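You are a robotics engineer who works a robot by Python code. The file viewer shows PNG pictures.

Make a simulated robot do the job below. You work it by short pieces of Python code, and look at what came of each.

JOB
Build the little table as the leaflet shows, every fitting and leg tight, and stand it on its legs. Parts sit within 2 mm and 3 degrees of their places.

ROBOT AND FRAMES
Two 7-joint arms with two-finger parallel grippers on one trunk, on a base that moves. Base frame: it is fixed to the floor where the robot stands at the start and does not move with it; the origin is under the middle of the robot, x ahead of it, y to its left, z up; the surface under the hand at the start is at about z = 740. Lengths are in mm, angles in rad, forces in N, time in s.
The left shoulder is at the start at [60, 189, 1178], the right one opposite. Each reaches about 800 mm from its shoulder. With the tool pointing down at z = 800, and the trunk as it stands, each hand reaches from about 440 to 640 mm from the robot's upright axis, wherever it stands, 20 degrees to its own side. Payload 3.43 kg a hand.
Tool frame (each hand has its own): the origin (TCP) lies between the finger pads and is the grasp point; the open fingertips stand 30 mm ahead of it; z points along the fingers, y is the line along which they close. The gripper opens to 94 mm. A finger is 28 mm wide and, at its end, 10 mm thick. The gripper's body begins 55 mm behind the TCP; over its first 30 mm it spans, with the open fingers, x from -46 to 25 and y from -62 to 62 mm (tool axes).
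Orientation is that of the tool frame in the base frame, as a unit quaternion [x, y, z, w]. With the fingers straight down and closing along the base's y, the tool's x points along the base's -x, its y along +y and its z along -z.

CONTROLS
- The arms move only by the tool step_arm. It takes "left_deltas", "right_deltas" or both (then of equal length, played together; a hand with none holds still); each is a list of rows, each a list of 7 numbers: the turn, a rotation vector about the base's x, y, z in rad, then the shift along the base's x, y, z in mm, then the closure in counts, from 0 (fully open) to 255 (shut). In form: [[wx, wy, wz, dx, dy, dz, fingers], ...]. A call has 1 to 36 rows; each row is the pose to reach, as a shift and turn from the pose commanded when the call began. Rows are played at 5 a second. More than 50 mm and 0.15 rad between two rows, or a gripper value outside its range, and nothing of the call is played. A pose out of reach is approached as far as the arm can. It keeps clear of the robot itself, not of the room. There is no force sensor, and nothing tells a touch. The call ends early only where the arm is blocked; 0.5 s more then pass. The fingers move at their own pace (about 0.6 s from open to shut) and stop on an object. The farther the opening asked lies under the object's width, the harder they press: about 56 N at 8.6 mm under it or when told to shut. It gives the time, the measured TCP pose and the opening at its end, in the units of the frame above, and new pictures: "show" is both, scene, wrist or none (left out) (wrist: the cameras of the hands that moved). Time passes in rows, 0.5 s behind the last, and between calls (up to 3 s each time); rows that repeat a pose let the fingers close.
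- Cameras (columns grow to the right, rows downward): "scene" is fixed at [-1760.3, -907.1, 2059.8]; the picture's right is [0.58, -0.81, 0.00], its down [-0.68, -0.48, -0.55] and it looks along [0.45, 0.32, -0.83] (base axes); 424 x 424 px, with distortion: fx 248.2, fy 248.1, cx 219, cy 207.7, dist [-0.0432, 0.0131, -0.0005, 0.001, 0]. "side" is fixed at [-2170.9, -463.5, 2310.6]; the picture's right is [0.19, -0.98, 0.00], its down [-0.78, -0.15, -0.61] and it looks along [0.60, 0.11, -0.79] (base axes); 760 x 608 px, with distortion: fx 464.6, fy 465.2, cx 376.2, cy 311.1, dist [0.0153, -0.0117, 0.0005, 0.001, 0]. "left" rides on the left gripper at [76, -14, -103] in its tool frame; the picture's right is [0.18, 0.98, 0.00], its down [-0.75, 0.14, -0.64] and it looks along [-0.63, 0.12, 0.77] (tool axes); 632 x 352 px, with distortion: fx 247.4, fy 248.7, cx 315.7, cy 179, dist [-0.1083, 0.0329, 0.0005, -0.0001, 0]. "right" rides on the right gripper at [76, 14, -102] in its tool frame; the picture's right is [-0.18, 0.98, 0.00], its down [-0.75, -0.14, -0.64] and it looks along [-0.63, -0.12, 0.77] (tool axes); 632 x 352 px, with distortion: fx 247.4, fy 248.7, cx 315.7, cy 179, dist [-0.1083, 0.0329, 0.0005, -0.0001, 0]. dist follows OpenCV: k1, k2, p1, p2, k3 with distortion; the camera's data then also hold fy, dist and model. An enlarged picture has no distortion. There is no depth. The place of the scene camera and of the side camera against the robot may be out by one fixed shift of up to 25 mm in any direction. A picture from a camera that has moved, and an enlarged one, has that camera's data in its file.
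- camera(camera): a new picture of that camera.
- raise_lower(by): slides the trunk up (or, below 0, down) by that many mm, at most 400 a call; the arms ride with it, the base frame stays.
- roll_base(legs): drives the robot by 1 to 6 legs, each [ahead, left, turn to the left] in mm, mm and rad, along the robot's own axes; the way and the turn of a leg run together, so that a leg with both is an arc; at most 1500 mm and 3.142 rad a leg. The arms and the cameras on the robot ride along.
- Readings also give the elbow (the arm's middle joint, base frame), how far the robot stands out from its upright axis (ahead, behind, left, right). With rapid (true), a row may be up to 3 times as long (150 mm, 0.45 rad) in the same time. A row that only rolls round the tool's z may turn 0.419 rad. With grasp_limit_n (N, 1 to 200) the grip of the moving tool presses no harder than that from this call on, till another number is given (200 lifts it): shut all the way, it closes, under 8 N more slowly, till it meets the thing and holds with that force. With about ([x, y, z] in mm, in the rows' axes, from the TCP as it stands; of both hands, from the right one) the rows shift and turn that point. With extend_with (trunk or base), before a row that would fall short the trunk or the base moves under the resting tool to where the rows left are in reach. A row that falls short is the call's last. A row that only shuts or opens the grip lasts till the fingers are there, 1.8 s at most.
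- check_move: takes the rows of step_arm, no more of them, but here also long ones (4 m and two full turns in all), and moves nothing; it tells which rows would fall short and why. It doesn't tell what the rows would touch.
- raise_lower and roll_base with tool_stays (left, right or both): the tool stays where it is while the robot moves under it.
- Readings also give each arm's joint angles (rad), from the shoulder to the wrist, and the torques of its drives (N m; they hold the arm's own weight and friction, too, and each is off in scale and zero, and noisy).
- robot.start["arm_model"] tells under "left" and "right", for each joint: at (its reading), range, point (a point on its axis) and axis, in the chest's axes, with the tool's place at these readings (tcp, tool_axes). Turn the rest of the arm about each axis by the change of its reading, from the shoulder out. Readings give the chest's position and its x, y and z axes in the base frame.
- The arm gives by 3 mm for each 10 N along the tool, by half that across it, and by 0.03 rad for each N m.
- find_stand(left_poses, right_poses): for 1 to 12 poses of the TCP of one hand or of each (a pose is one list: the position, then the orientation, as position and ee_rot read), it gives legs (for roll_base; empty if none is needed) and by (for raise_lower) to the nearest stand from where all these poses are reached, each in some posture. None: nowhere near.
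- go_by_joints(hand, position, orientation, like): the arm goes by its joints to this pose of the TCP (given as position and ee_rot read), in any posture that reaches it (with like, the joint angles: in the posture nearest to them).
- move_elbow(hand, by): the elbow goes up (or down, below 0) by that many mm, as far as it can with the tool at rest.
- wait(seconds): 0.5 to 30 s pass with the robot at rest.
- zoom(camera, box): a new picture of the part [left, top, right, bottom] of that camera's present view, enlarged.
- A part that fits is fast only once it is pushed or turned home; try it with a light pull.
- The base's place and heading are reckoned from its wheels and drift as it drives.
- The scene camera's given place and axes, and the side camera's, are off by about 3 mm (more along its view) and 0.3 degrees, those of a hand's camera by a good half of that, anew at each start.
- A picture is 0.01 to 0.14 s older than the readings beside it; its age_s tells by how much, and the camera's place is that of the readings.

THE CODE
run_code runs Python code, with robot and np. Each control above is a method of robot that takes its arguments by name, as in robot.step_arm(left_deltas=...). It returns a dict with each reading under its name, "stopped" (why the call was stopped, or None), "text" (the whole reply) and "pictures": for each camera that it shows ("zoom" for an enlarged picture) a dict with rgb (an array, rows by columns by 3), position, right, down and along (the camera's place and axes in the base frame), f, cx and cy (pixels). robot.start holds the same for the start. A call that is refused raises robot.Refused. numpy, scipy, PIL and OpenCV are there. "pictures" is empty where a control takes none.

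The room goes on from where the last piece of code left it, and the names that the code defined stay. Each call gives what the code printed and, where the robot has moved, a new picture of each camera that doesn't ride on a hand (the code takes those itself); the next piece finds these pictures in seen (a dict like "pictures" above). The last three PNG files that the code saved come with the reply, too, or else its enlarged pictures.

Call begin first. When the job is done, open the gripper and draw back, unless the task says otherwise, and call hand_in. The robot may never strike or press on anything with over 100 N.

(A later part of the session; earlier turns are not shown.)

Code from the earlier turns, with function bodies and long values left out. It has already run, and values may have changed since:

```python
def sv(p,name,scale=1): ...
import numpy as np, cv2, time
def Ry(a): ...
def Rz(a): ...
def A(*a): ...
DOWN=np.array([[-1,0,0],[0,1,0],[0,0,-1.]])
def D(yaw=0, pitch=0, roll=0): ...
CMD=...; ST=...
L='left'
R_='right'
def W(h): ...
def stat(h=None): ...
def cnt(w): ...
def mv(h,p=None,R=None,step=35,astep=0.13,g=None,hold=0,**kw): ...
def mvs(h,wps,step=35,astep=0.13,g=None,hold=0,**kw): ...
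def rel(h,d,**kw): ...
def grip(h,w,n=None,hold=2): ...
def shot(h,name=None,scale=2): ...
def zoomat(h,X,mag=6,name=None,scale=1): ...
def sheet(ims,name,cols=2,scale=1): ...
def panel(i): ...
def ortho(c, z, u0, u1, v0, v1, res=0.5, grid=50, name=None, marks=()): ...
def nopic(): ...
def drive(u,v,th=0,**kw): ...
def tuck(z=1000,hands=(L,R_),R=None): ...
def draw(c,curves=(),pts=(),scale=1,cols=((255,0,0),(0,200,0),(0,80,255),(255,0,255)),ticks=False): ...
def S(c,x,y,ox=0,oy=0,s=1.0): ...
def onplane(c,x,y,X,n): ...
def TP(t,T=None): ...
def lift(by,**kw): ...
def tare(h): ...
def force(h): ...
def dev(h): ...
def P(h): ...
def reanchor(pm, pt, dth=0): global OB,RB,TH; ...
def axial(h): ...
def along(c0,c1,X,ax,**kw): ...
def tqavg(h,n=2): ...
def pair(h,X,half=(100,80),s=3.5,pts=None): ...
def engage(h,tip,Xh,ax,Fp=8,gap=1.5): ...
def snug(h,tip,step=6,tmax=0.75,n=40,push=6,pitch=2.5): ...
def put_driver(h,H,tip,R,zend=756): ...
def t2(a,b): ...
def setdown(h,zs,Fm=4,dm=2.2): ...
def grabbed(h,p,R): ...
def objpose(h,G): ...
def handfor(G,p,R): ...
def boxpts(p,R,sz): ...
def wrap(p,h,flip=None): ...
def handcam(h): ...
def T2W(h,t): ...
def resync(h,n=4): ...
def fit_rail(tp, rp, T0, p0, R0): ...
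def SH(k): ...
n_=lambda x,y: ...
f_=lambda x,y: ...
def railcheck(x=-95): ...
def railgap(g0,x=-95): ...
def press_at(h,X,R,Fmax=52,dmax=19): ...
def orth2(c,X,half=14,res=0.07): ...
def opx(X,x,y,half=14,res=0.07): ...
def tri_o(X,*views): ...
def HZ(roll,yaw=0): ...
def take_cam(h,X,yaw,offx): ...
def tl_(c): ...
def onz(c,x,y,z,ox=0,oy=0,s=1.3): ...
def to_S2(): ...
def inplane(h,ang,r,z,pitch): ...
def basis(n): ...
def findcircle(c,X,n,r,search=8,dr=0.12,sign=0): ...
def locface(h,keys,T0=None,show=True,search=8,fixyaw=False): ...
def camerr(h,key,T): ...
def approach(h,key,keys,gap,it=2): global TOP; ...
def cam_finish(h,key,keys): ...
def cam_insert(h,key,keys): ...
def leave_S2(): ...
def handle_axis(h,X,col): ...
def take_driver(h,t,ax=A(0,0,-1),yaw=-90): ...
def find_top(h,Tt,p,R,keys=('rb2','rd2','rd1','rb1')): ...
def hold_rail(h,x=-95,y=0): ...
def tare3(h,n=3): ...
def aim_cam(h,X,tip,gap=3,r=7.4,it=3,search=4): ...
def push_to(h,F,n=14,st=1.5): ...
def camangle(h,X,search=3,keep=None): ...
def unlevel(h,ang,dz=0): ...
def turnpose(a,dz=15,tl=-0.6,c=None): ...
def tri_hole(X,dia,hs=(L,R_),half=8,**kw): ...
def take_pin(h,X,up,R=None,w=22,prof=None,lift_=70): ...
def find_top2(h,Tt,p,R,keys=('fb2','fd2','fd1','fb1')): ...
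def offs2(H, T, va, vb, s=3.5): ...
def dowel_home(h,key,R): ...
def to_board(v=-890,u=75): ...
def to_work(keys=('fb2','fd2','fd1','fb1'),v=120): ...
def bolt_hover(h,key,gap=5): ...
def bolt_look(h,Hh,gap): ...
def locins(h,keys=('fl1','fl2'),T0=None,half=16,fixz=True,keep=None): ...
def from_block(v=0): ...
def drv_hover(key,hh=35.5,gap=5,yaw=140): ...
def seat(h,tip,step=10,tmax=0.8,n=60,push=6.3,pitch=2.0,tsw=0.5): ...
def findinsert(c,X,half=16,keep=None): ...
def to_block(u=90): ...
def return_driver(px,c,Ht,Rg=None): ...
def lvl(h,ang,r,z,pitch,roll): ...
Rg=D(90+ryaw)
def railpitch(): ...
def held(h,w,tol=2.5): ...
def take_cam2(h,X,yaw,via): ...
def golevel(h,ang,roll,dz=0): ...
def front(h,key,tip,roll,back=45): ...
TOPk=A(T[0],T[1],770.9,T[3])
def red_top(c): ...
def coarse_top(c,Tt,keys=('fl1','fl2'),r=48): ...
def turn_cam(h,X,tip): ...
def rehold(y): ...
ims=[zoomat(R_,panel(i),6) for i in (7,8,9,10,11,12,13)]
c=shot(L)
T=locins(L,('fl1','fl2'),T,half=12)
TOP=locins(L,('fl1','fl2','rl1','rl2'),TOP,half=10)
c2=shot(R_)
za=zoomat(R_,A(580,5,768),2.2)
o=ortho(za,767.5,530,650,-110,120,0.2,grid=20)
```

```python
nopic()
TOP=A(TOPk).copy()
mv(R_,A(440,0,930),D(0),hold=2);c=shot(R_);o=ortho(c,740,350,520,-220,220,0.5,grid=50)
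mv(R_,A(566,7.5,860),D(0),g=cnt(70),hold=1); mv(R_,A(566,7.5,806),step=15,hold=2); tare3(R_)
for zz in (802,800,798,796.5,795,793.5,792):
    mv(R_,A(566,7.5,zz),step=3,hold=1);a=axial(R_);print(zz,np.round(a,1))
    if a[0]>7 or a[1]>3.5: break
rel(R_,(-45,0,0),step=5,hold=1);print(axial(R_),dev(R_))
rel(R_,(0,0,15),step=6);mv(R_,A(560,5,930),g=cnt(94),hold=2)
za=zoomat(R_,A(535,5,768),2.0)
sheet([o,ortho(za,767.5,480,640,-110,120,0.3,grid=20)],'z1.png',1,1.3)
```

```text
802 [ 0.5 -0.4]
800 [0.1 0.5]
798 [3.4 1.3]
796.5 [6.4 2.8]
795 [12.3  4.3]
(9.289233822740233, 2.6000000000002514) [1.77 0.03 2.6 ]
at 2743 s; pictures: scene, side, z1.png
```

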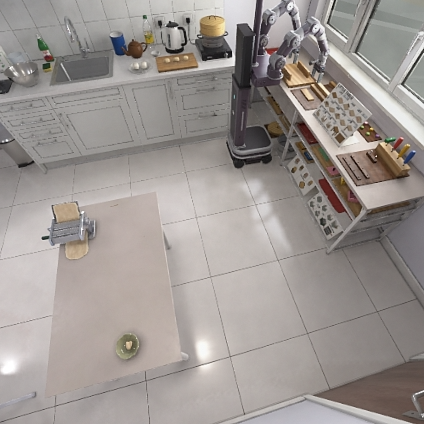

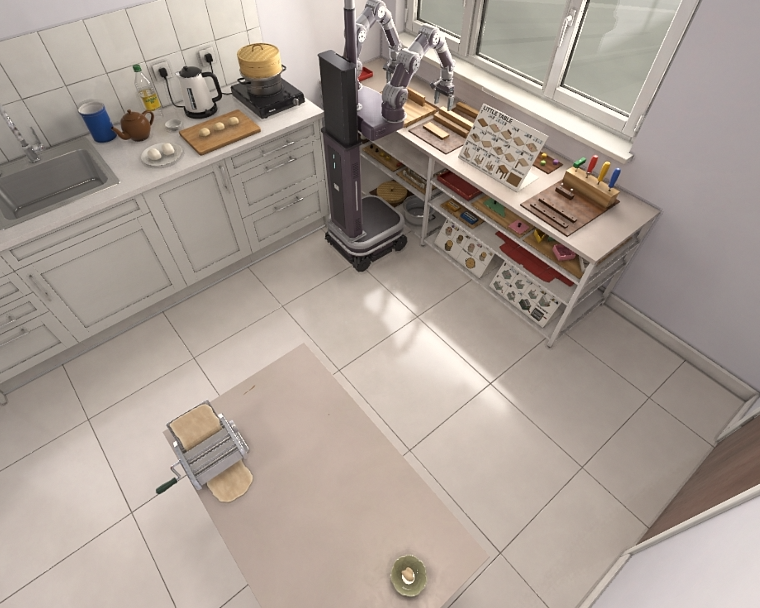

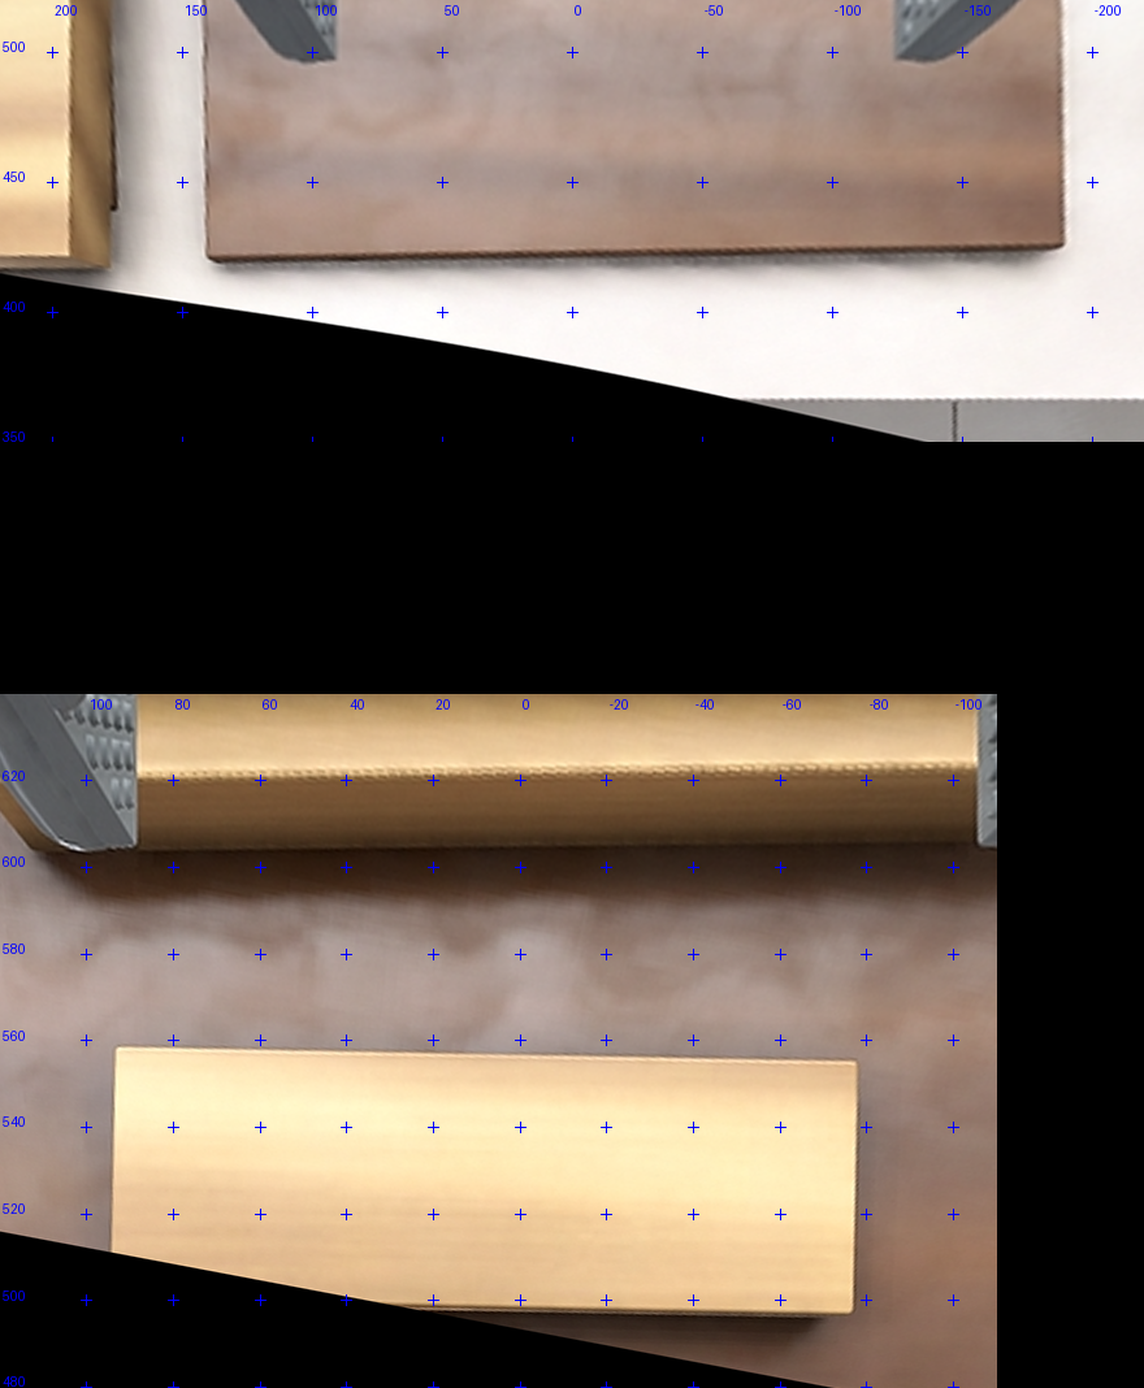

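```python
nopic()
reanchor(A(0,0,0),A(10,0,0),0); TOPk=A(TOPk)+A(10,0,0,0); TOP=TOPk.copy()
XP=A(537.2,8,758.6); XR=Rz(89)      # piece: x along its length, y across its width, z through its thickness
pg=XP+XR@A(-36,0,0);pg[2]=780
mv(R_,pg+A(0,0,90),D(89),g=cnt(84),hold=2)
z=zoomat(R_,XP,1.6); im=draw(z,[boxpts(XP,XR,(172,60,18))],scale=1.5)
mv(R_,pg+A(0,0,10),step=12,hold=1);tare(R_);mv(R_,pg,step=4,hold=2);print(axial(R_))
print(grip(R_,0,hold=5),dev(R_),force(R_))
G1=grabbed(R_,XP,XR)
for dz in (4,12,30,60):
    mv(R_,pg+A(0,0,dz),step=5,hold=2);held(R_,59);print(W(R_))
z=zoomat(R_,T2W(R_,G1[0]),1.3); sheet([im,draw(z,[boxpts(*objpose(R_,G1),(172,60,18))],scale=1.5)],'z1.png',2)
p1,R1=lvl(R_,25,445,930,90,-90);print(p1,p1+R1@G1[0],R1@G1[1])
```

```text
reanchor [10.  0.] 0 base [ 92.03 135.76  -0.02]
(3.0373568693273447, 1.4000000000002053)
58.5 [-1.77 -1.17  1.4 ] [ 0.39  0.7  -1.83]
58.5
58.5
58.5
58.5
[548.92 136.92 930.  ] [553.1  178.59 930.  ] [[-0.42 -0.   -0.91]
 [ 0.91  0.   -0.42]
 [ 0.   -1.    0.  ]]
at 2755 s; pictures: scene, side, z1.png
```

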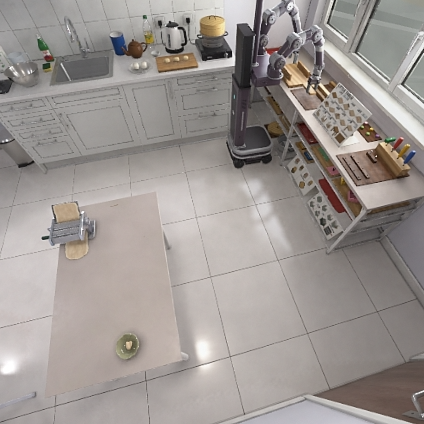

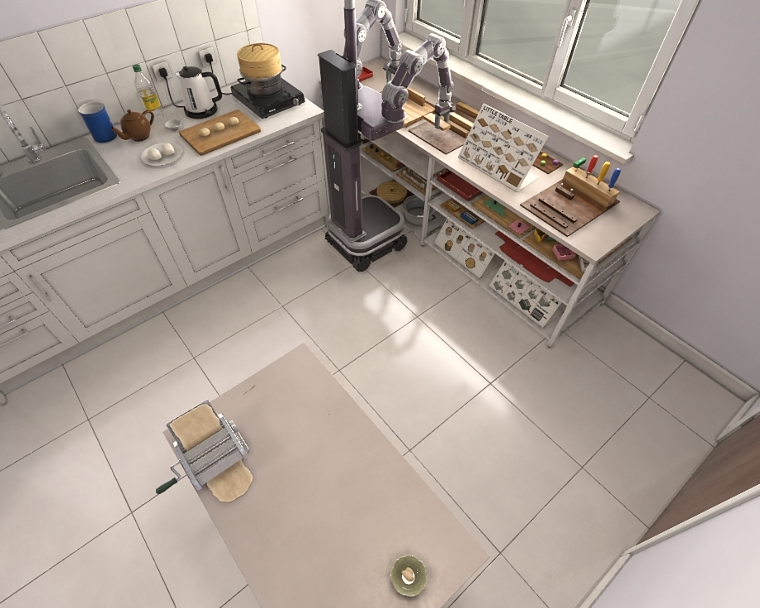

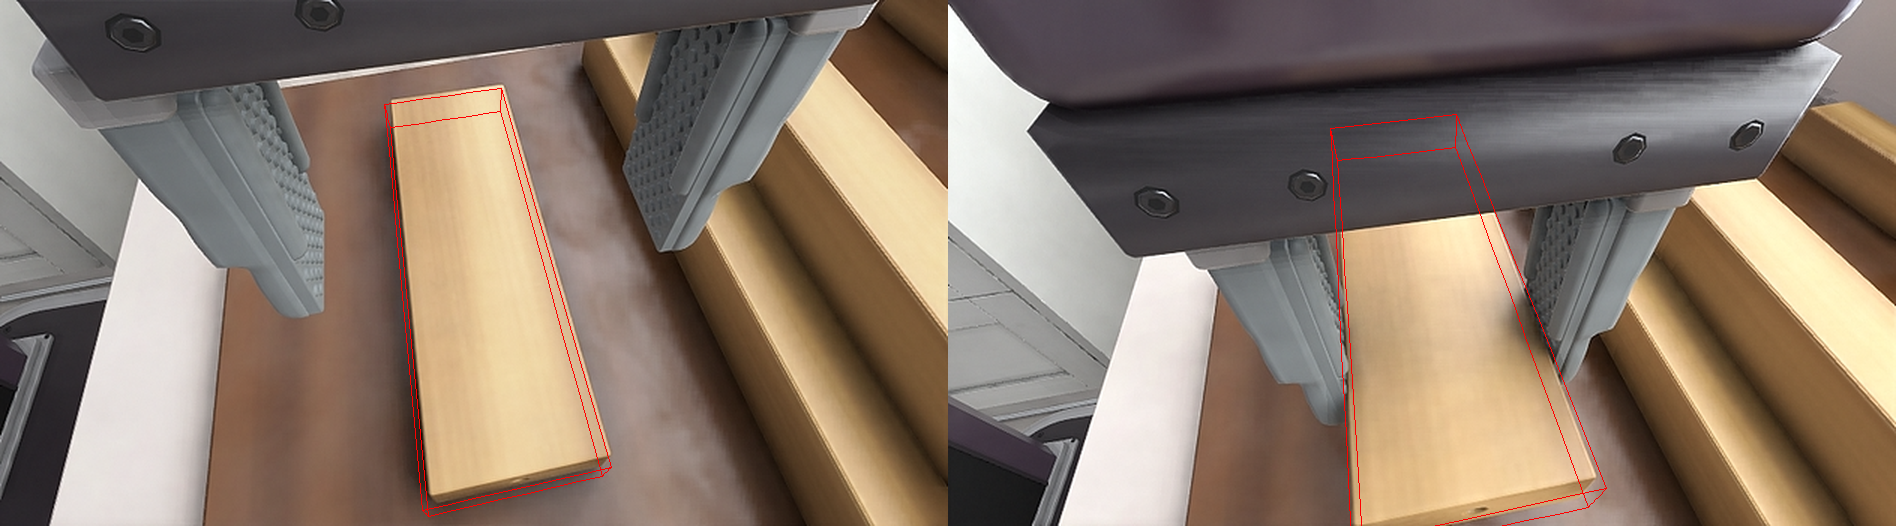

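```python
nopic()
G1=(G1[0]+G1[1]@A(4,0,0),G1[1])
mv(L,A(480,400,1050),D(-30),g=cnt(50))
mv(R_,*lvl(R_,25,370,950,0,-90),step=20,astep=.08);held(R_,59)
mvs(R_,[lvl(R_,25,420,945,45,-90),lvl(R_,25,445,930,90,-90)],step=20,astep=.08,hold=2);held(R_,59)
XP,XR=objpose(R_,G1);print(XP,XR)
RL=D(-65);pl=XP+XR[:,0]*22+A(0,0,30+30-28)
mv(L,pl+A(0,0,65),RL,hold=2)
c=shot(L);c2=shot(R_)
sheet([draw(c,[boxpts(XP,XR,(172,60,18))],scale=1.5),draw(c2,[boxpts(XP,XR,(172,60,18))],scale=1.5)],'z1.png',2);stat()
```

```text
[550.76 182.72 930.  ] [[-0.42 -0.   -0.91]
 [ 0.91  0.   -0.42]
 [ 0.   -1.   -0.  ]]
left p [ 539.59  204.28 1028.3 ] err [-1.87  1.62  1.3 ] rerr [-0.27 -0.18 -0.18] w 50.0 q [-0.28  0.31  0.35  1.61  0.    0.86 -0.84]
right p [547.05 136.14 929.3 ] err [-1.22 -1.27 -0.7 ] rerr [-0.08  0.43  0.18] w 58.5 q [-0.46  0.62  1.07  1.6  -0.   -1.71 -1.57]
base [ 92.03 135.76  -0.02] chest z 1128.3 t 2765.2
at 2765 s; pictures: scene, side, z1.png
```

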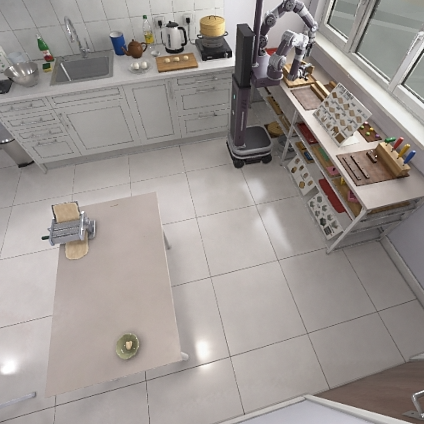

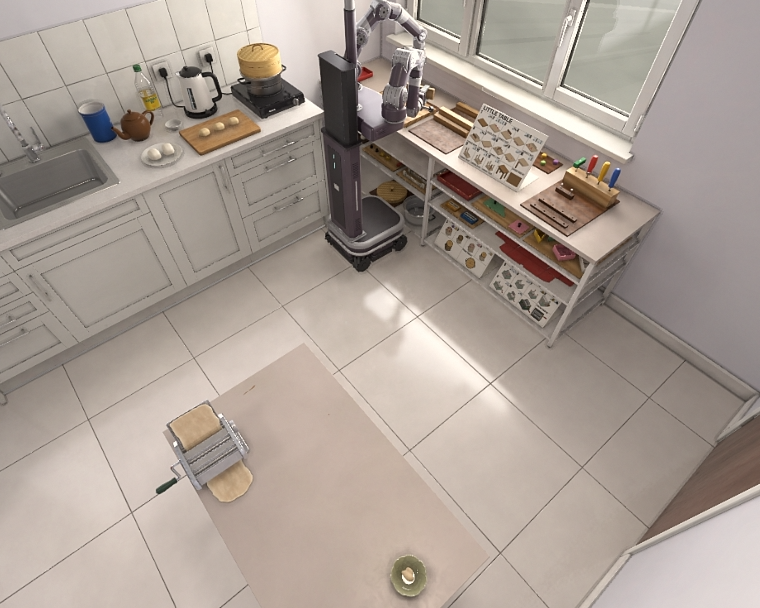

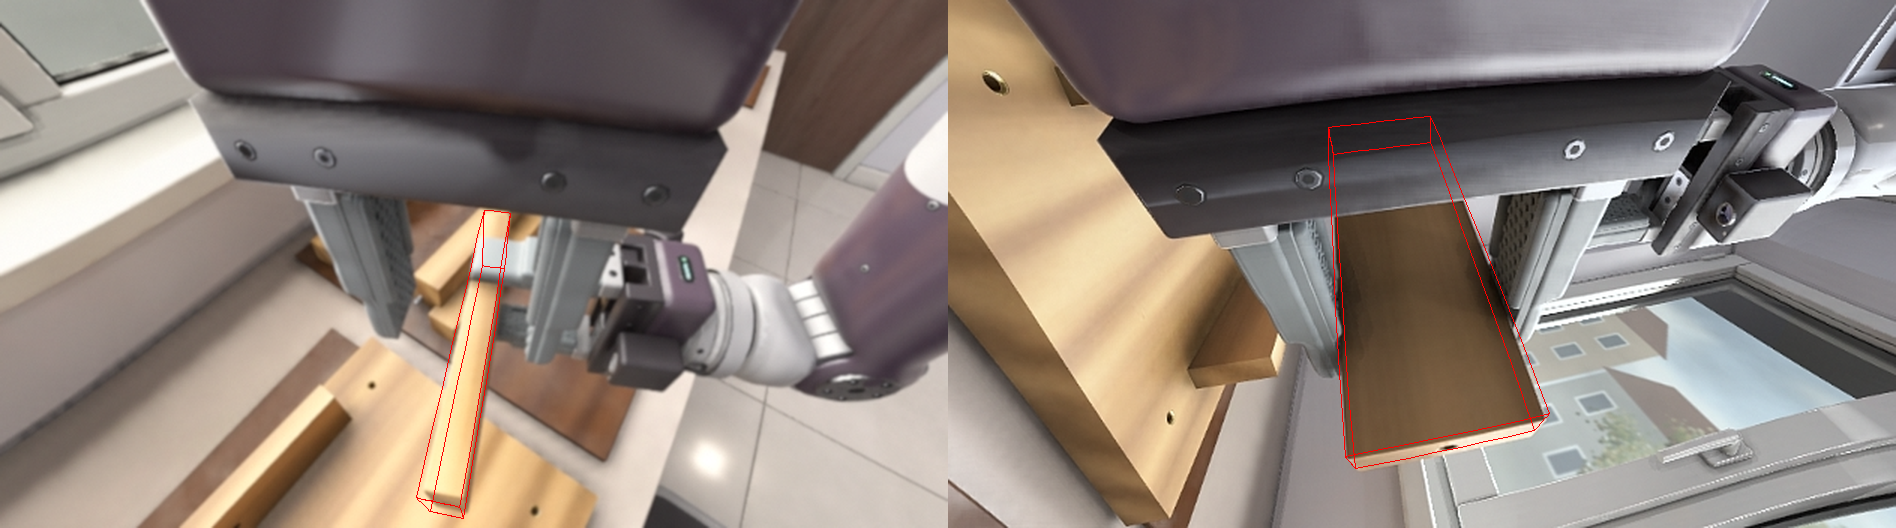

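```python
nopic()
resync(L);mv(L,pl+A(0,0,30),RL,g=cnt(40),hold=1);tare(L);mv(L,pl,step=8,hold=2);print(dev(L),force(L))
print(grip(L,0,hold=5),dev(L),dev(R_))
G2=grabbed(L,XP,XR)
grip(R_,85,hold=3);rel(R_,-CMD[R_][1][:,2]*45,step=12,hold=1);held(L,17.2)
c2=shot(R_);c=shot(L)
XP,XR=objpose(L,G2)
sheet([draw(c,[boxpts(XP,XR,(172,60,18))],scale=1.5),draw(c2,[boxpts(XP,XR,(172,60,18))],scale=1.5)],'z1.png',2);stat();print(G2)
```

```text
resync left [-0.83  0.48  0.08] [-0.27 -0.18 -0.18]
[-0.29  0.09  0.9 ] [-2.09  0.31  1.88]
17.2 [-0.5   0.31  0.3 ] [-0.63 -0.58  0.3 ]
left p [541.15 202.04 960.6 ] err [-0.31 -0.62 -1.4 ] rerr [ 0.34 -0.06 -0.25] w 17.2 q [-0.29  0.42  0.43  1.6  -0.01  0.69 -0.82]
right p [505.77 115.79 930.  ] err [-1.71 -2.61  0.  ] rerr [-0.24  0.46  0.18] w 85.4 q [-0.46  0.57  1.17  1.69 -0.   -1.85 -1.57]
base [ 92.03 135.76  -0.02] chest z 1129.0 t 2773.6
(array([-22.,   0.,  32.]), array([[ 1.,  0., -0.],
       [ 0.,  0., -1.],
       [-0.,  1.,  0.]]))
at 2774 s; pictures: scene, side, z1.png
```

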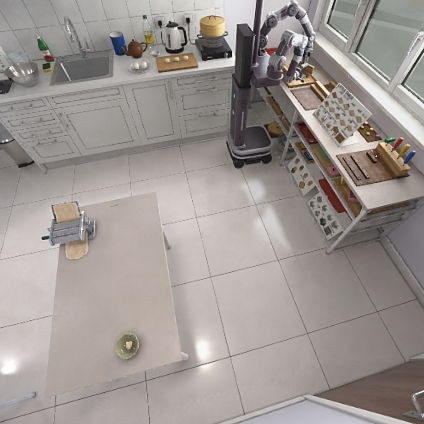

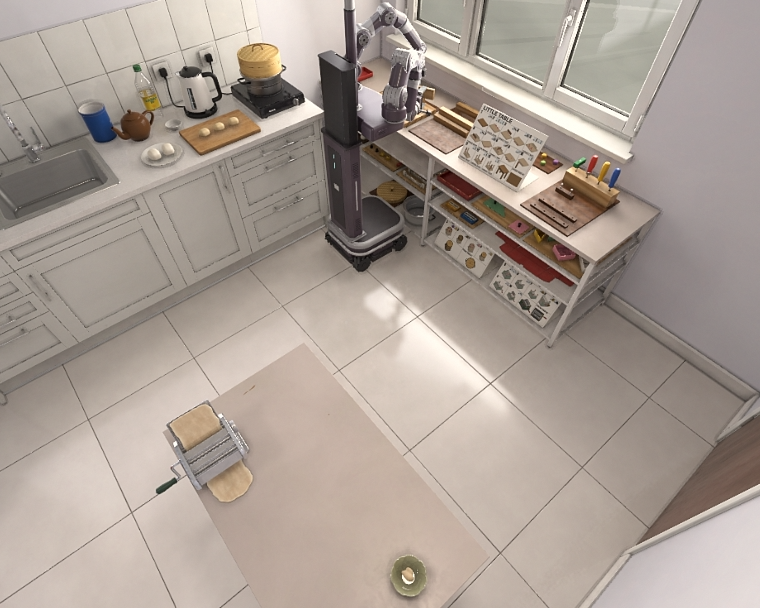

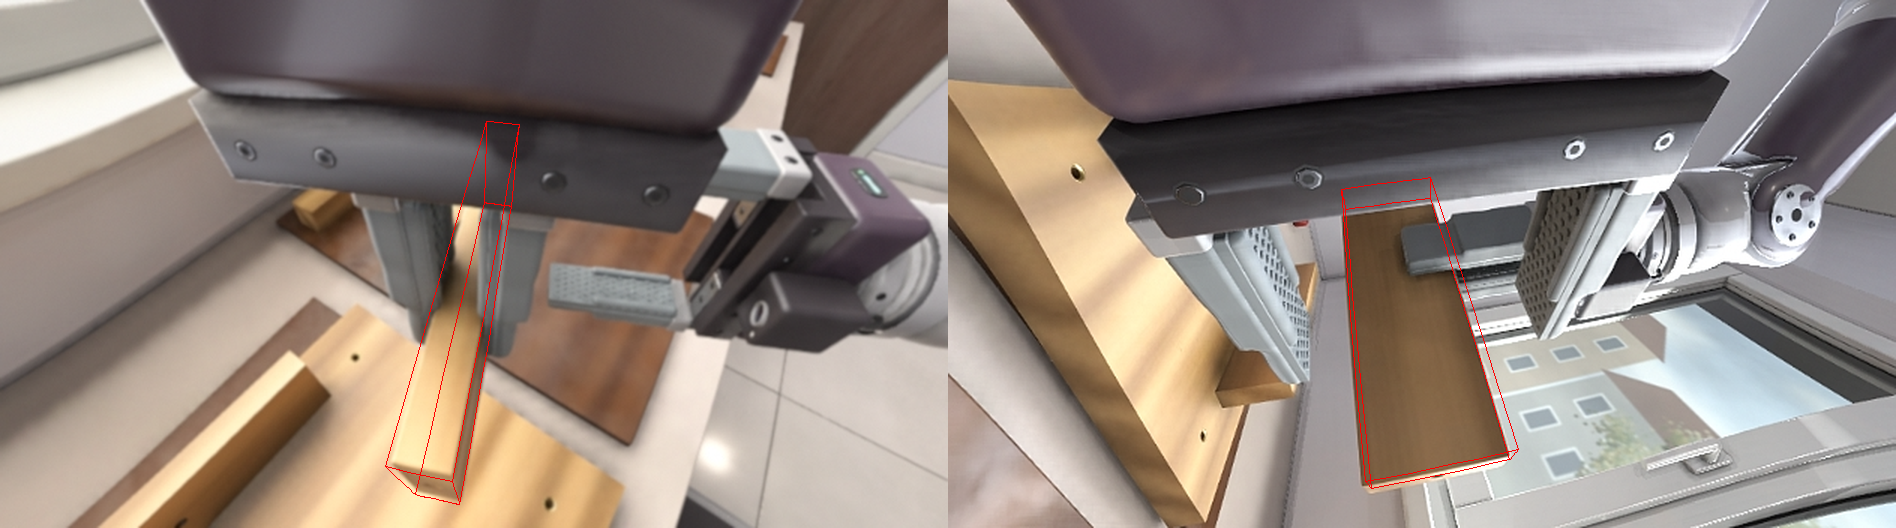

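```python
nopic()
mv(L,A(560,330,975),step=20); 
mvs(R_,[lvl(R_,15,400,950,45,-90),lvl(R_,0,370,980,0,-90)],step=30,astep=.1)
Rg=D(-65);pc=TP((0,0,0))-Rg@A(-22,0,0)
mv(L,A(pc[0],pc[1],900),Rg,step=20,hold=2);held(L,17.2)
resync(L);mv(L,A(pc[0],pc[1],842),Rg,step=12,hold=2)
zz=setdown(L,np.arange(838,826,-1.))
grip(L,30,hold=3);mv(L,A(pc[0],pc[1],827),Rg,step=4,hold=2);tare(L);print(grip(L,0,hold=5),dev(L),force(L))
G2=(A(-22,0,827-800.9),G2[1])
c=shot(L);z=zoomat(L,T2W(L,(64,0,0)),3)
XP,XR=objpose(L,G2)
sheet([draw(c,[boxpts(XP,XR,(172,60,18))],scale=1.5),draw(z,[boxpts(XP,XR,(172,60,18))],scale=1.5)],'z1.png',2);stat()
```

```text
Traceback (most recent call last):
  File "code245", line 3, in <module>
    mvs(R_,[lvl(R_,15,400,950,45,-90),lvl(R_,0,370,980,0,-90)],step=30,astep=.1)
    ~~~^^^^^^^^^^^^^^^^^^^^^^^^^^^^^^^^^^^^^^^^^^^^^^^^^^^^^^^^^^^^^^^^^^^^^^^^^
Stop: CHECK: right hand would fall short: row 14, 15, 16, 17, 18 (row 14: the arm can't take that pose from this posture; short by 4.0 mm and 0.035 rad; another posture of the arm reaches the last pose; with extend_with the robot looks for a place from which the rows are in reach)
at 2775 s; pictures: scene, side
```

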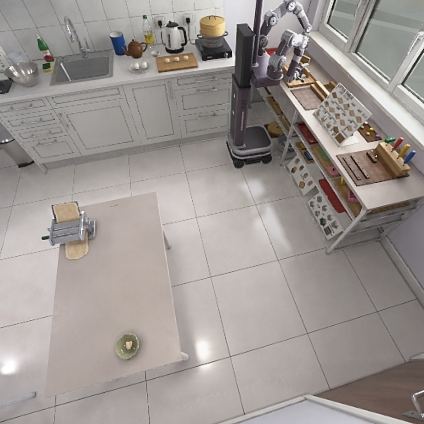

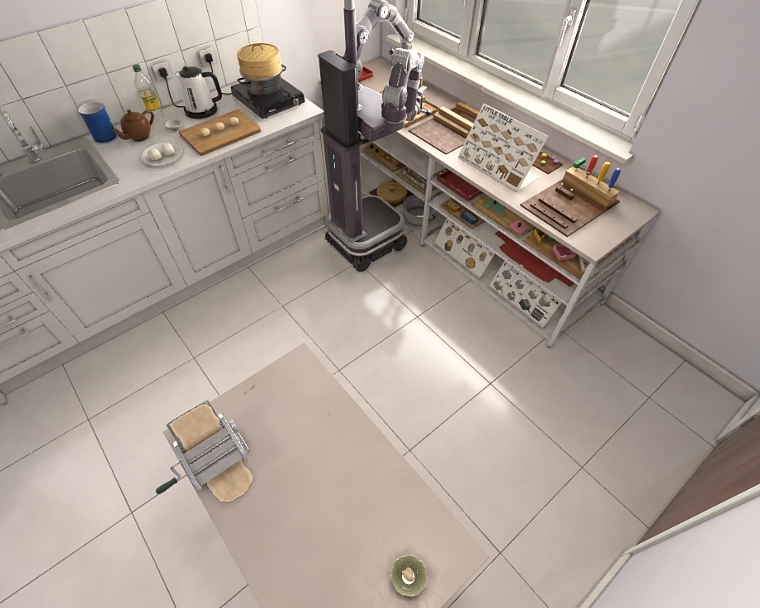

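```python
nopic()
mvs(R_,[lvl(R_,25,420,945,45,-90),lvl(R_,25,370,950,0,-90)],step=30,astep=.1); mv(R_,A(480,20,960),D(20))
Rg=D(-65);pc=TP((0,0,0))-Rg@A(-22,0,0)
mv(L,A(pc[0],pc[1],900),Rg,step=20,hold=2);held(L,17.2)
resync(L);mv(L,A(pc[0],pc[1],842),Rg,step=12,hold=2)
zz=setdown(L,np.arange(838,826,-1.))
grip(L,30,hold=3);mv(L,A(pc[0],pc[1],827),Rg,step=4,hold=2);tare(L);print(grip(L,0,hold=5),dev(L),force(L))
G2=(A(-22,0,827-800.9),G2[1])
c=shot(L);z=zoomat(L,T2W(L,(64,0,0)),3)
XP,XR=objpose(L,G2)
sheet([draw(c,[boxpts(XP,XR,(172,60,18))],scale=1.5),draw(z,[boxpts(XP,XR,(172,60,18))],scale=1.5)],'z1.png',2);stat()
```

```text
resync left [ 0.14  0.05 -0.7 ] [ 0.09  0.16 -0.25]
down at 832.0 [ 1.8  -1.02 -4.78] 2.200000000000273
21.8 [-0.28 -1.03 -0.5 ] [ 1.09  0.58 -0.1 ]
left p [552.84 381.8  826.5 ] err [-0.28 -1.03 -0.5 ] rerr [-0.   -0.    0.23] w 21.8 q [ 0.16  0.7   0.55  1.48  0.    0.41 -1.27]
right p [480.85  19.33 958.6 ] err [ 0.85 -0.67 -1.4 ] rerr [0.29 0.18 0.23] w 85.4 q [-0.23  0.29  0.41  1.91  0.01  0.53 -0.16]
base [ 92.03 135.76  -0.02] chest z 1128.3 t 2794.7
at 2795 s; pictures: scene, side, z1.png
```

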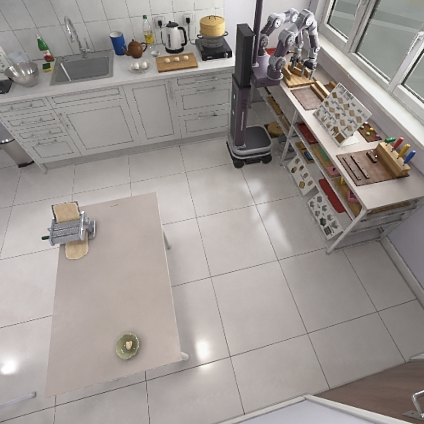

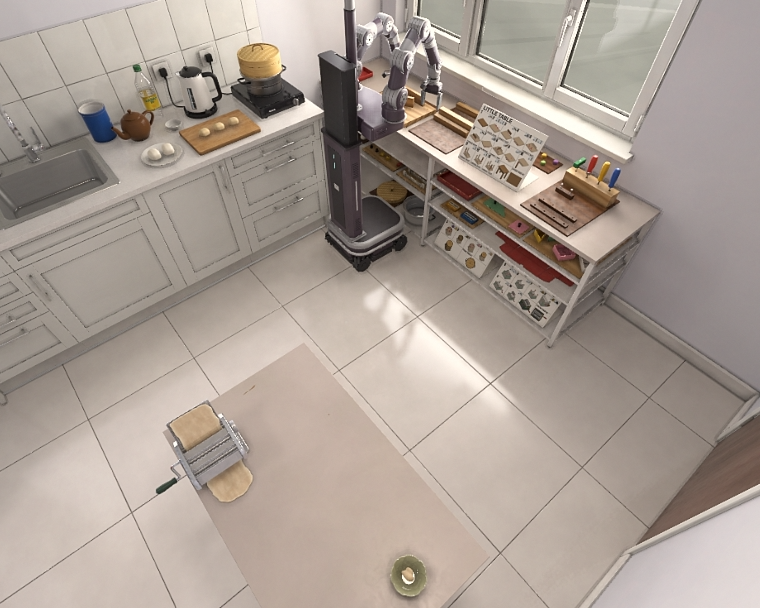

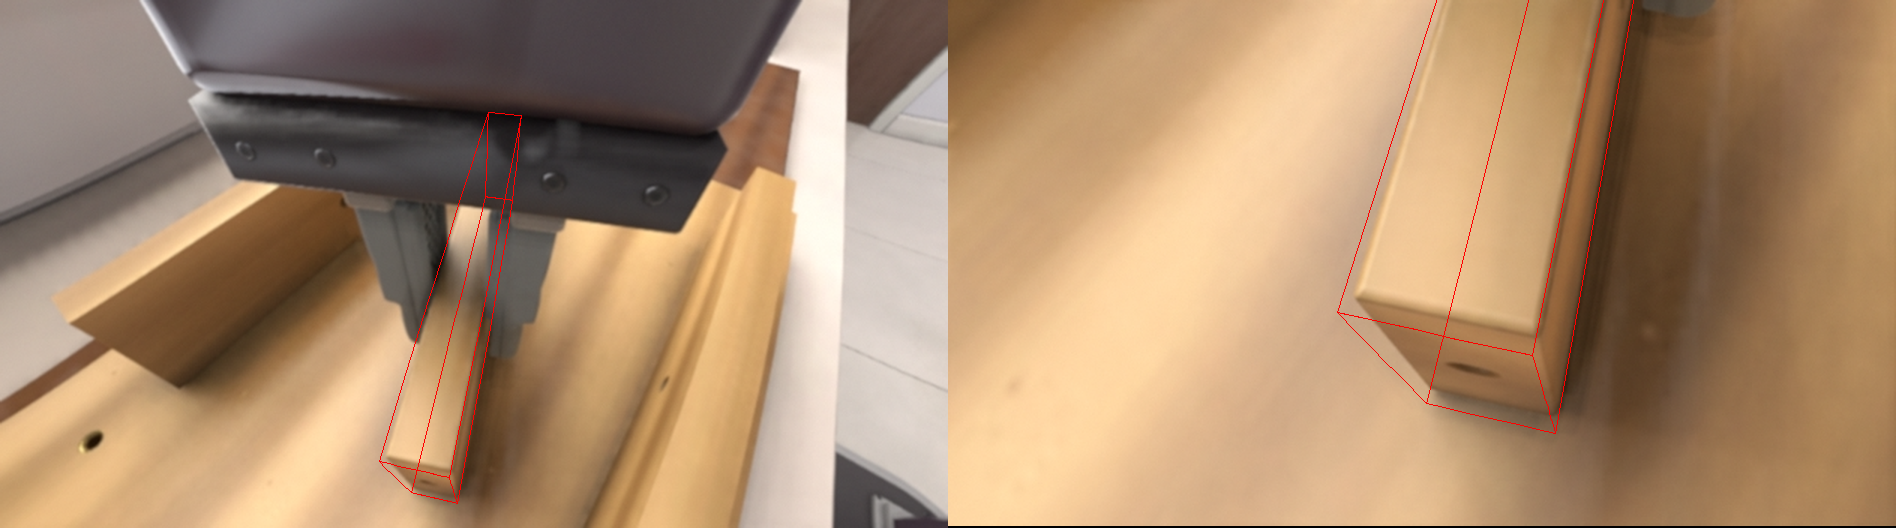

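```python
nopic()
print(grip(L,0,hold=4),dev(L),force(L))
z=zoomat(L,T2W(L,(62,0,5)),4)
sv(dict(rgb=draw(z,[boxpts(XP,XR,(172,60,18))],scale=2.5)),'z1.png')
```

```text
21.8 [-0.35 -0.96 -0.5 ] [ 1.56 -0.41 -1.45]
at 2796 s; pictures: scene, side, z1.png
```

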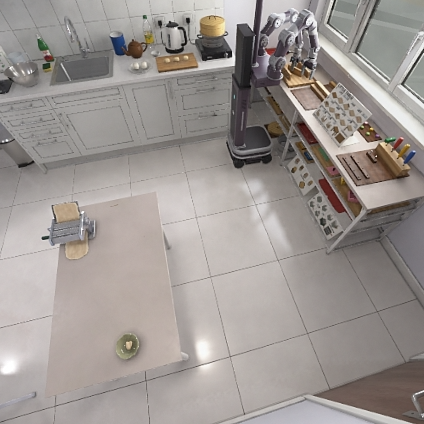

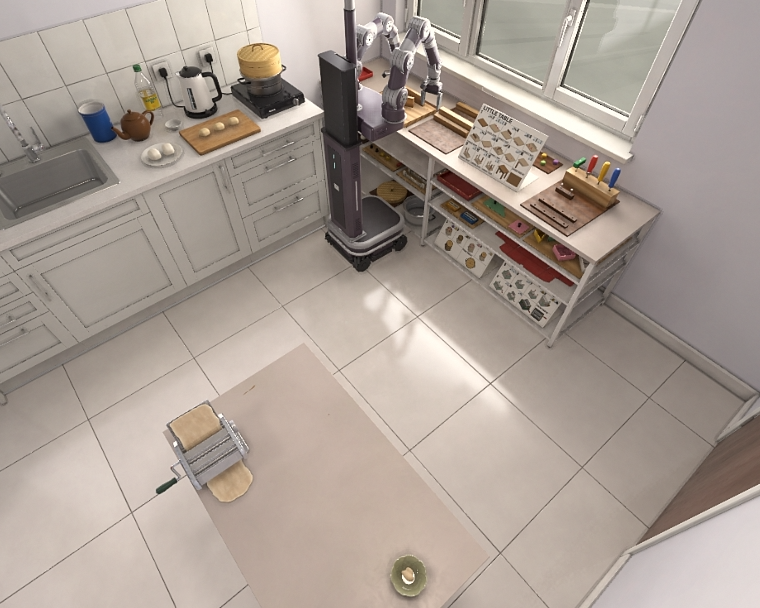

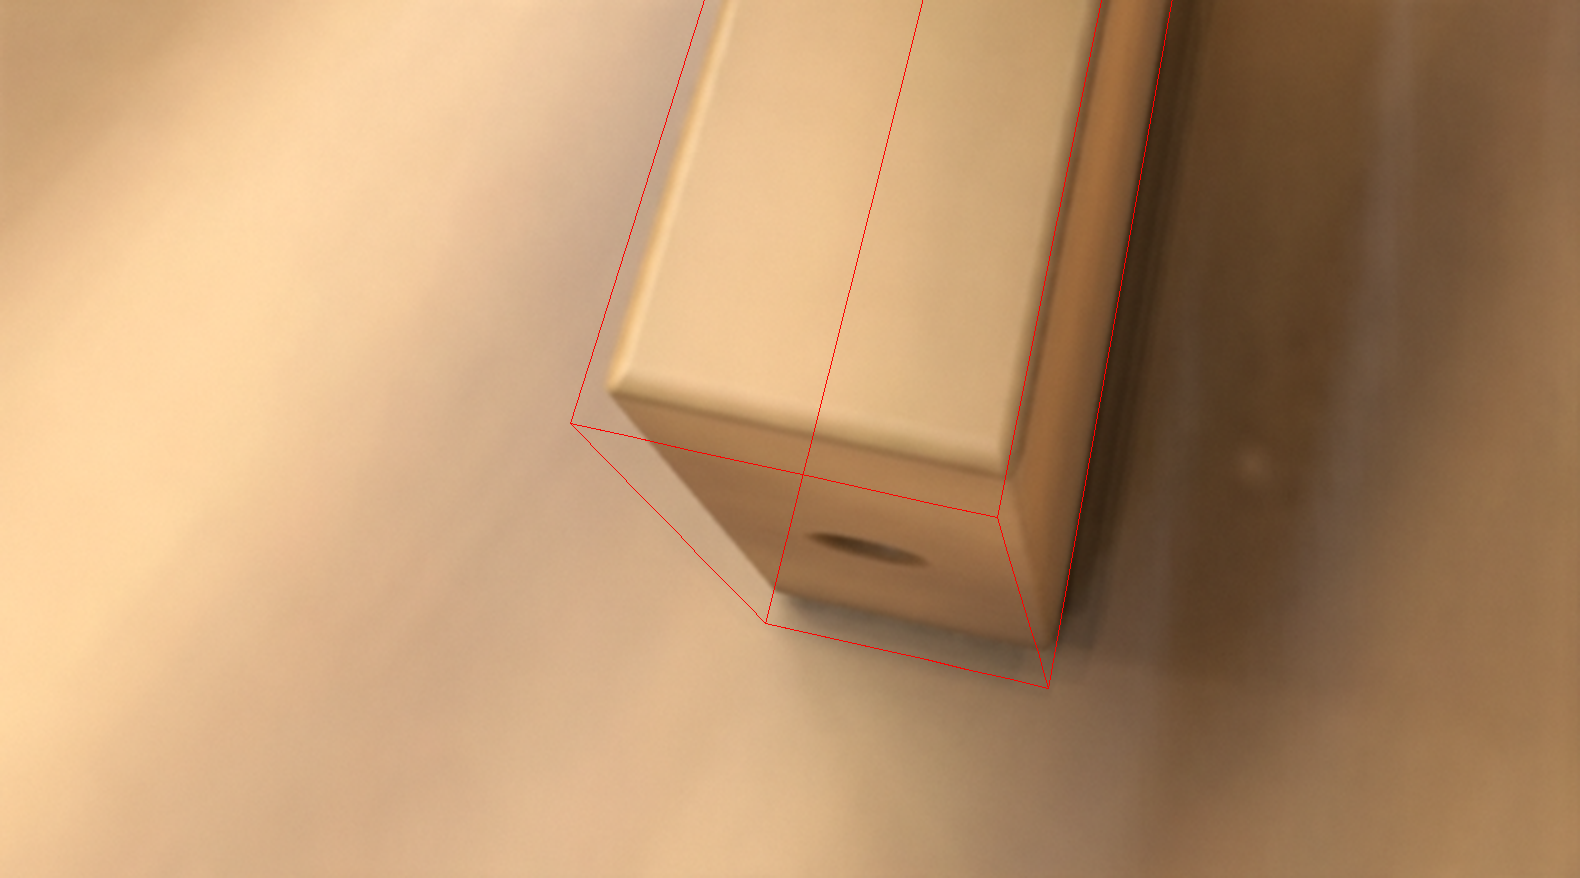

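```python
nopic()
grip(L,32,hold=3);pc2=pc+Rg@A(-4,0,0);mv(L,A(pc2[0],pc2[1],834),Rg,step=4,hold=2);tare(L);print(grip(L,0,hold=6),dev(L),force(L))
z=zoomat(L,T2W(L,(64,0,8)),4)
G2=(A(-20.5,0,834-800.9),G2[1]);XP,XR=objpose(L,G2)
sv(dict(rgb=draw(z,[boxpts(XP,XR,(172,60,18))],scale=2.5)),'z1.png')
```

```text
17.1 [ 1.16 -1.6   1.7 ] [ 0.7  -1.28 -0.72]
at 2799 s; pictures: scene, side, z1.png
```

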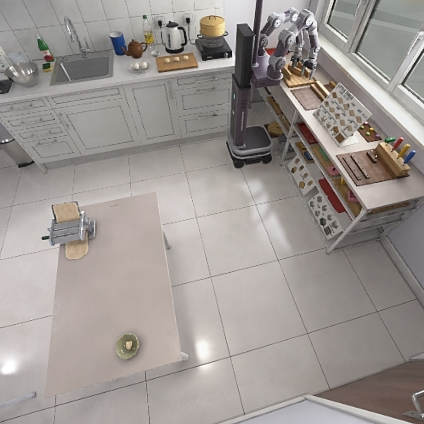

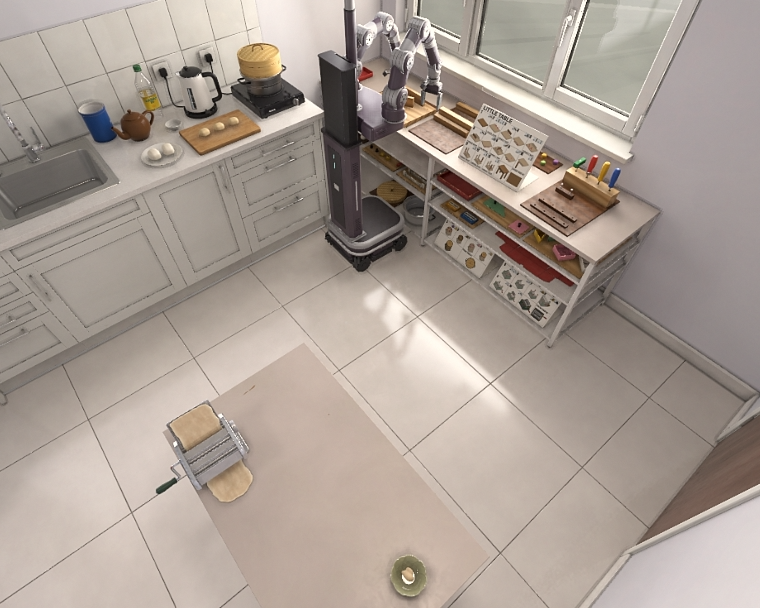

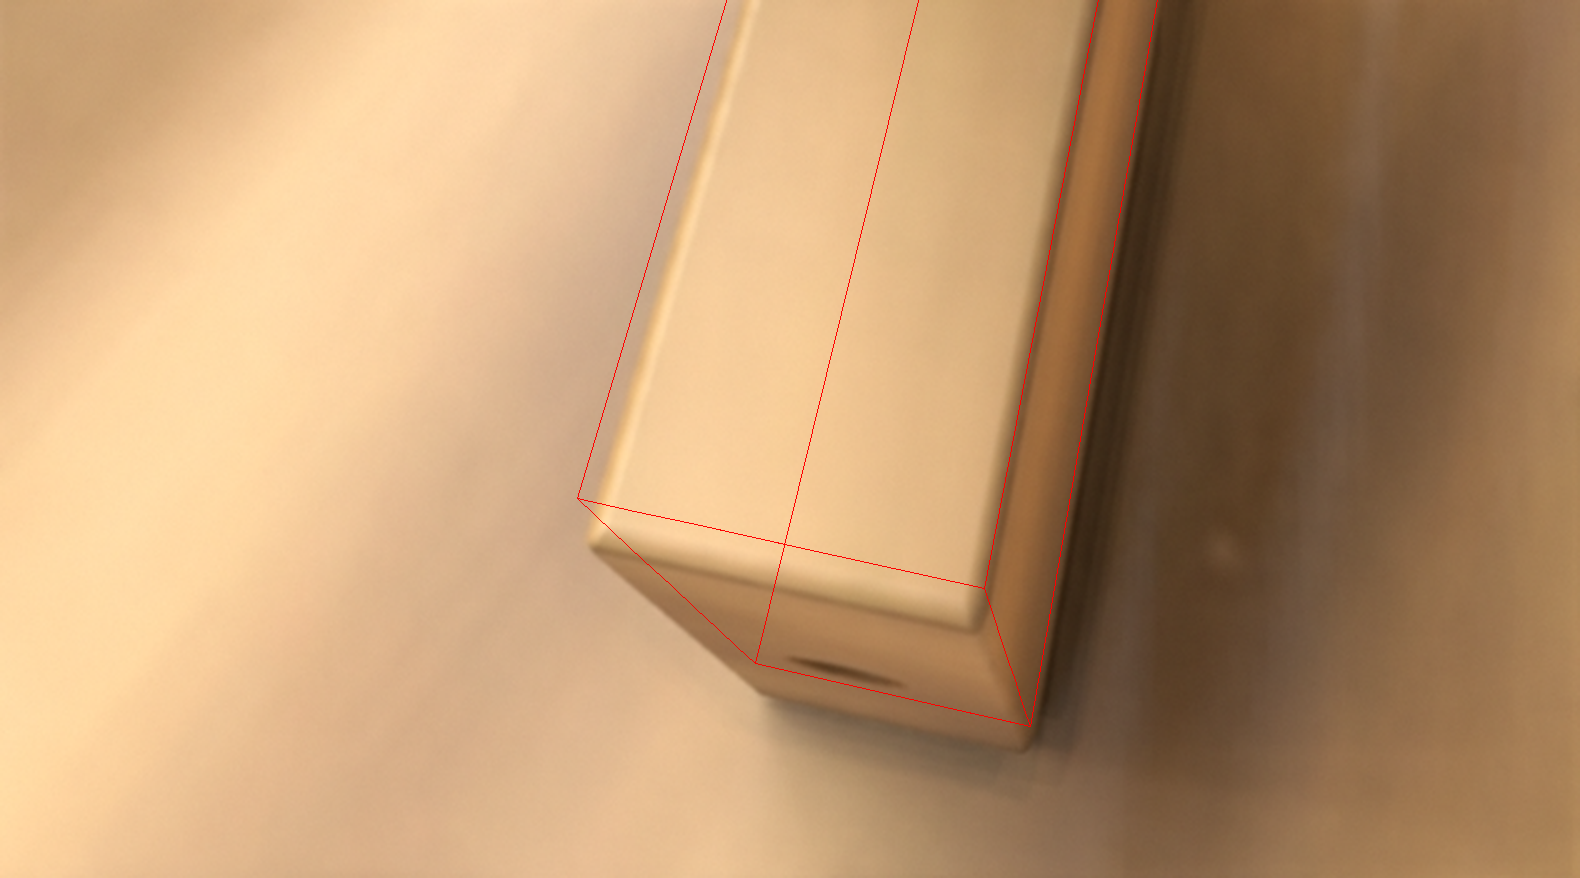

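```python
nopic()
zt=tl_(z)
for px,zz in (((588,547),4.1),((980,635),4.1),((762,694),62.5),((1028,754),62.5)):
    print(onplane(zt,*S(zt,*px,0,0,2.5)[1:],A(0,0,zz),A(0,0,1)))
mvs(L,[(CMD[L][0]+A(0,0,10),None,5),(CMD[L][0]+A(0,0,110),None,20)],hold=1);held(L,17.1)
G2=(A(-18.5,0,33.1),G2[1])
RX=D(TOP[3]);mv(L,TP((-18.5-50,0,30+33.1+110)),RX,step=20,astep=.08,hold=2);resync(L);mv(L,TP((-18.5-50,0,30+33.1+110)),RX,hold=2)
T=locins(L,('fl1','fl2','rl1','rl2'),TOP,half=10)
c=shot(L,'z1.png')
```

```text
[67.02  8.21  4.1 ]
[67.07 -9.03  4.1 ]
[66.82  8.37 62.5 ]
[66.8  -8.88 62.5 ]
resync left [ 0.39 -1.24  0.43] [0.28 0.23 0.27]
locins ['fl1', 'rl1', 'rl2'] [562.56 363.17 770.9   -0.13] res 0.36
at 2808 s; pictures: scene, side, z1.png
```

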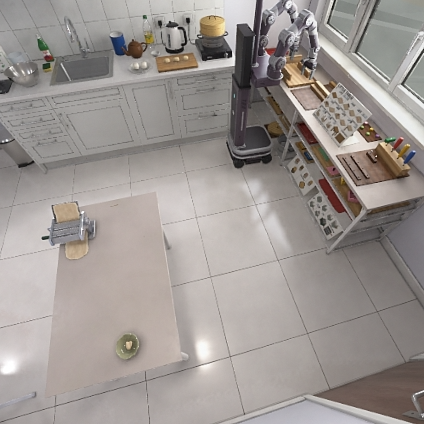

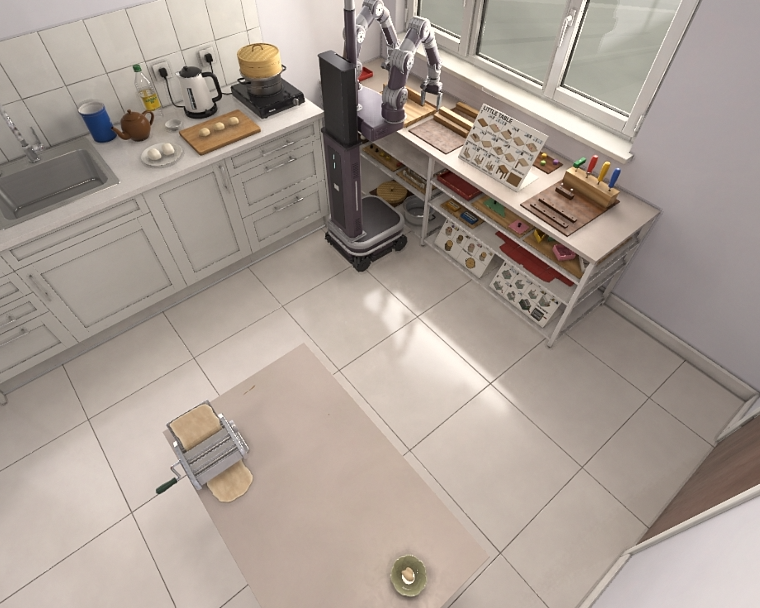

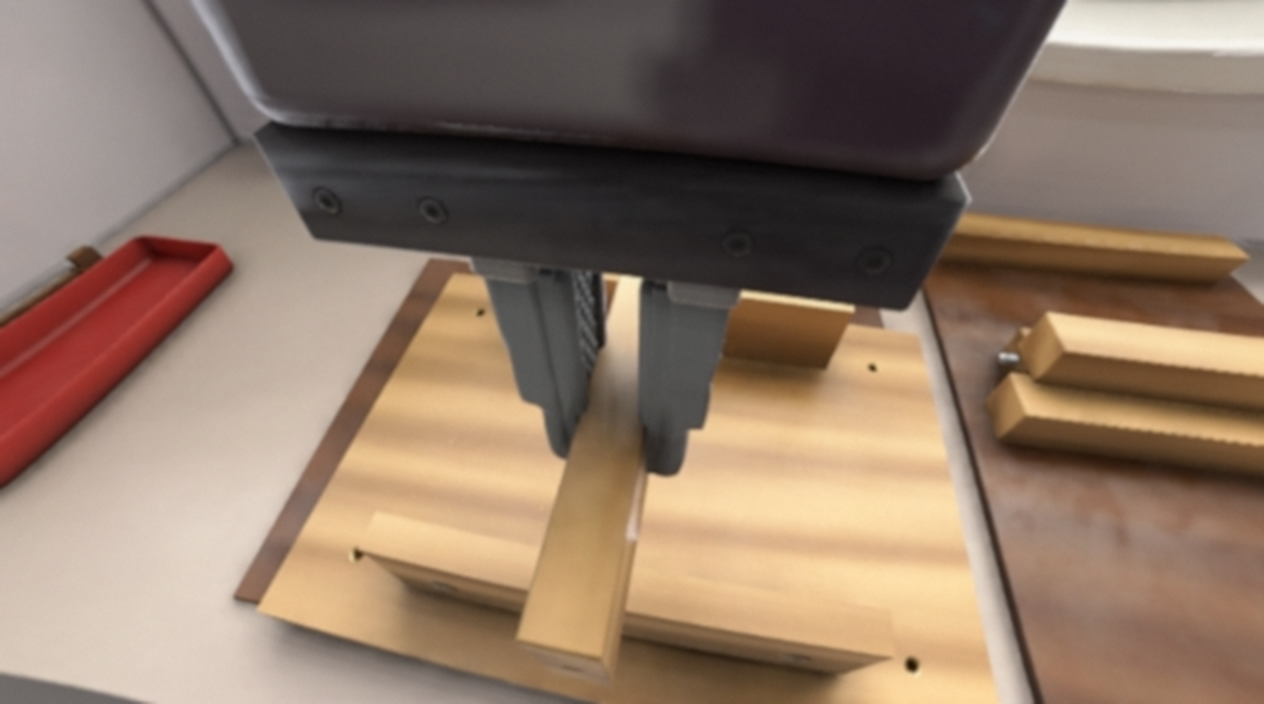

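```python
nopic()
TOP=T.copy();RX=D(TOP[3]);G2=(A(-19.05,-0.33,33.1),G2[1])
def xhand(x,y,zb,tilt=0,yaw=0):
    R=Rz(TOP[3]+yaw)@Ry(tilt)@DOWN; return TP((x,y,zb+30))-R@G2[0],R
mv(L,*xhand(0,0,85),step=15,hold=1);mv(L,*xhand(0,0,65),step=6,hold=2)
mv(R_,A(520,130,940),D(60,10),g=cnt(94));mv(R_,A(555,195,865),D(90,35),hold=2)
c=shot(R_);XP,XR=objpose(L,G2)
bx=[boxpts(XP,XR,(172,60,18)),boxpts(TP((-95,0,30)),Rz(TOP[3]),(18,230,60)),boxpts(TP((95,0,30)),Rz(TOP[3]),(18,230,60))]
zs=[zoomat(R_,TP((x,-9,62)),6) for x in (-86,86)];zl=zoomat(L,TP((-86,0,62)),6)
sheet([draw(k,bx,scale=1.5) for k in [c]+zs+[zl]],'z1.png',2)
```

```text
at 2814 s; pictures: scene, side, z1.png
```

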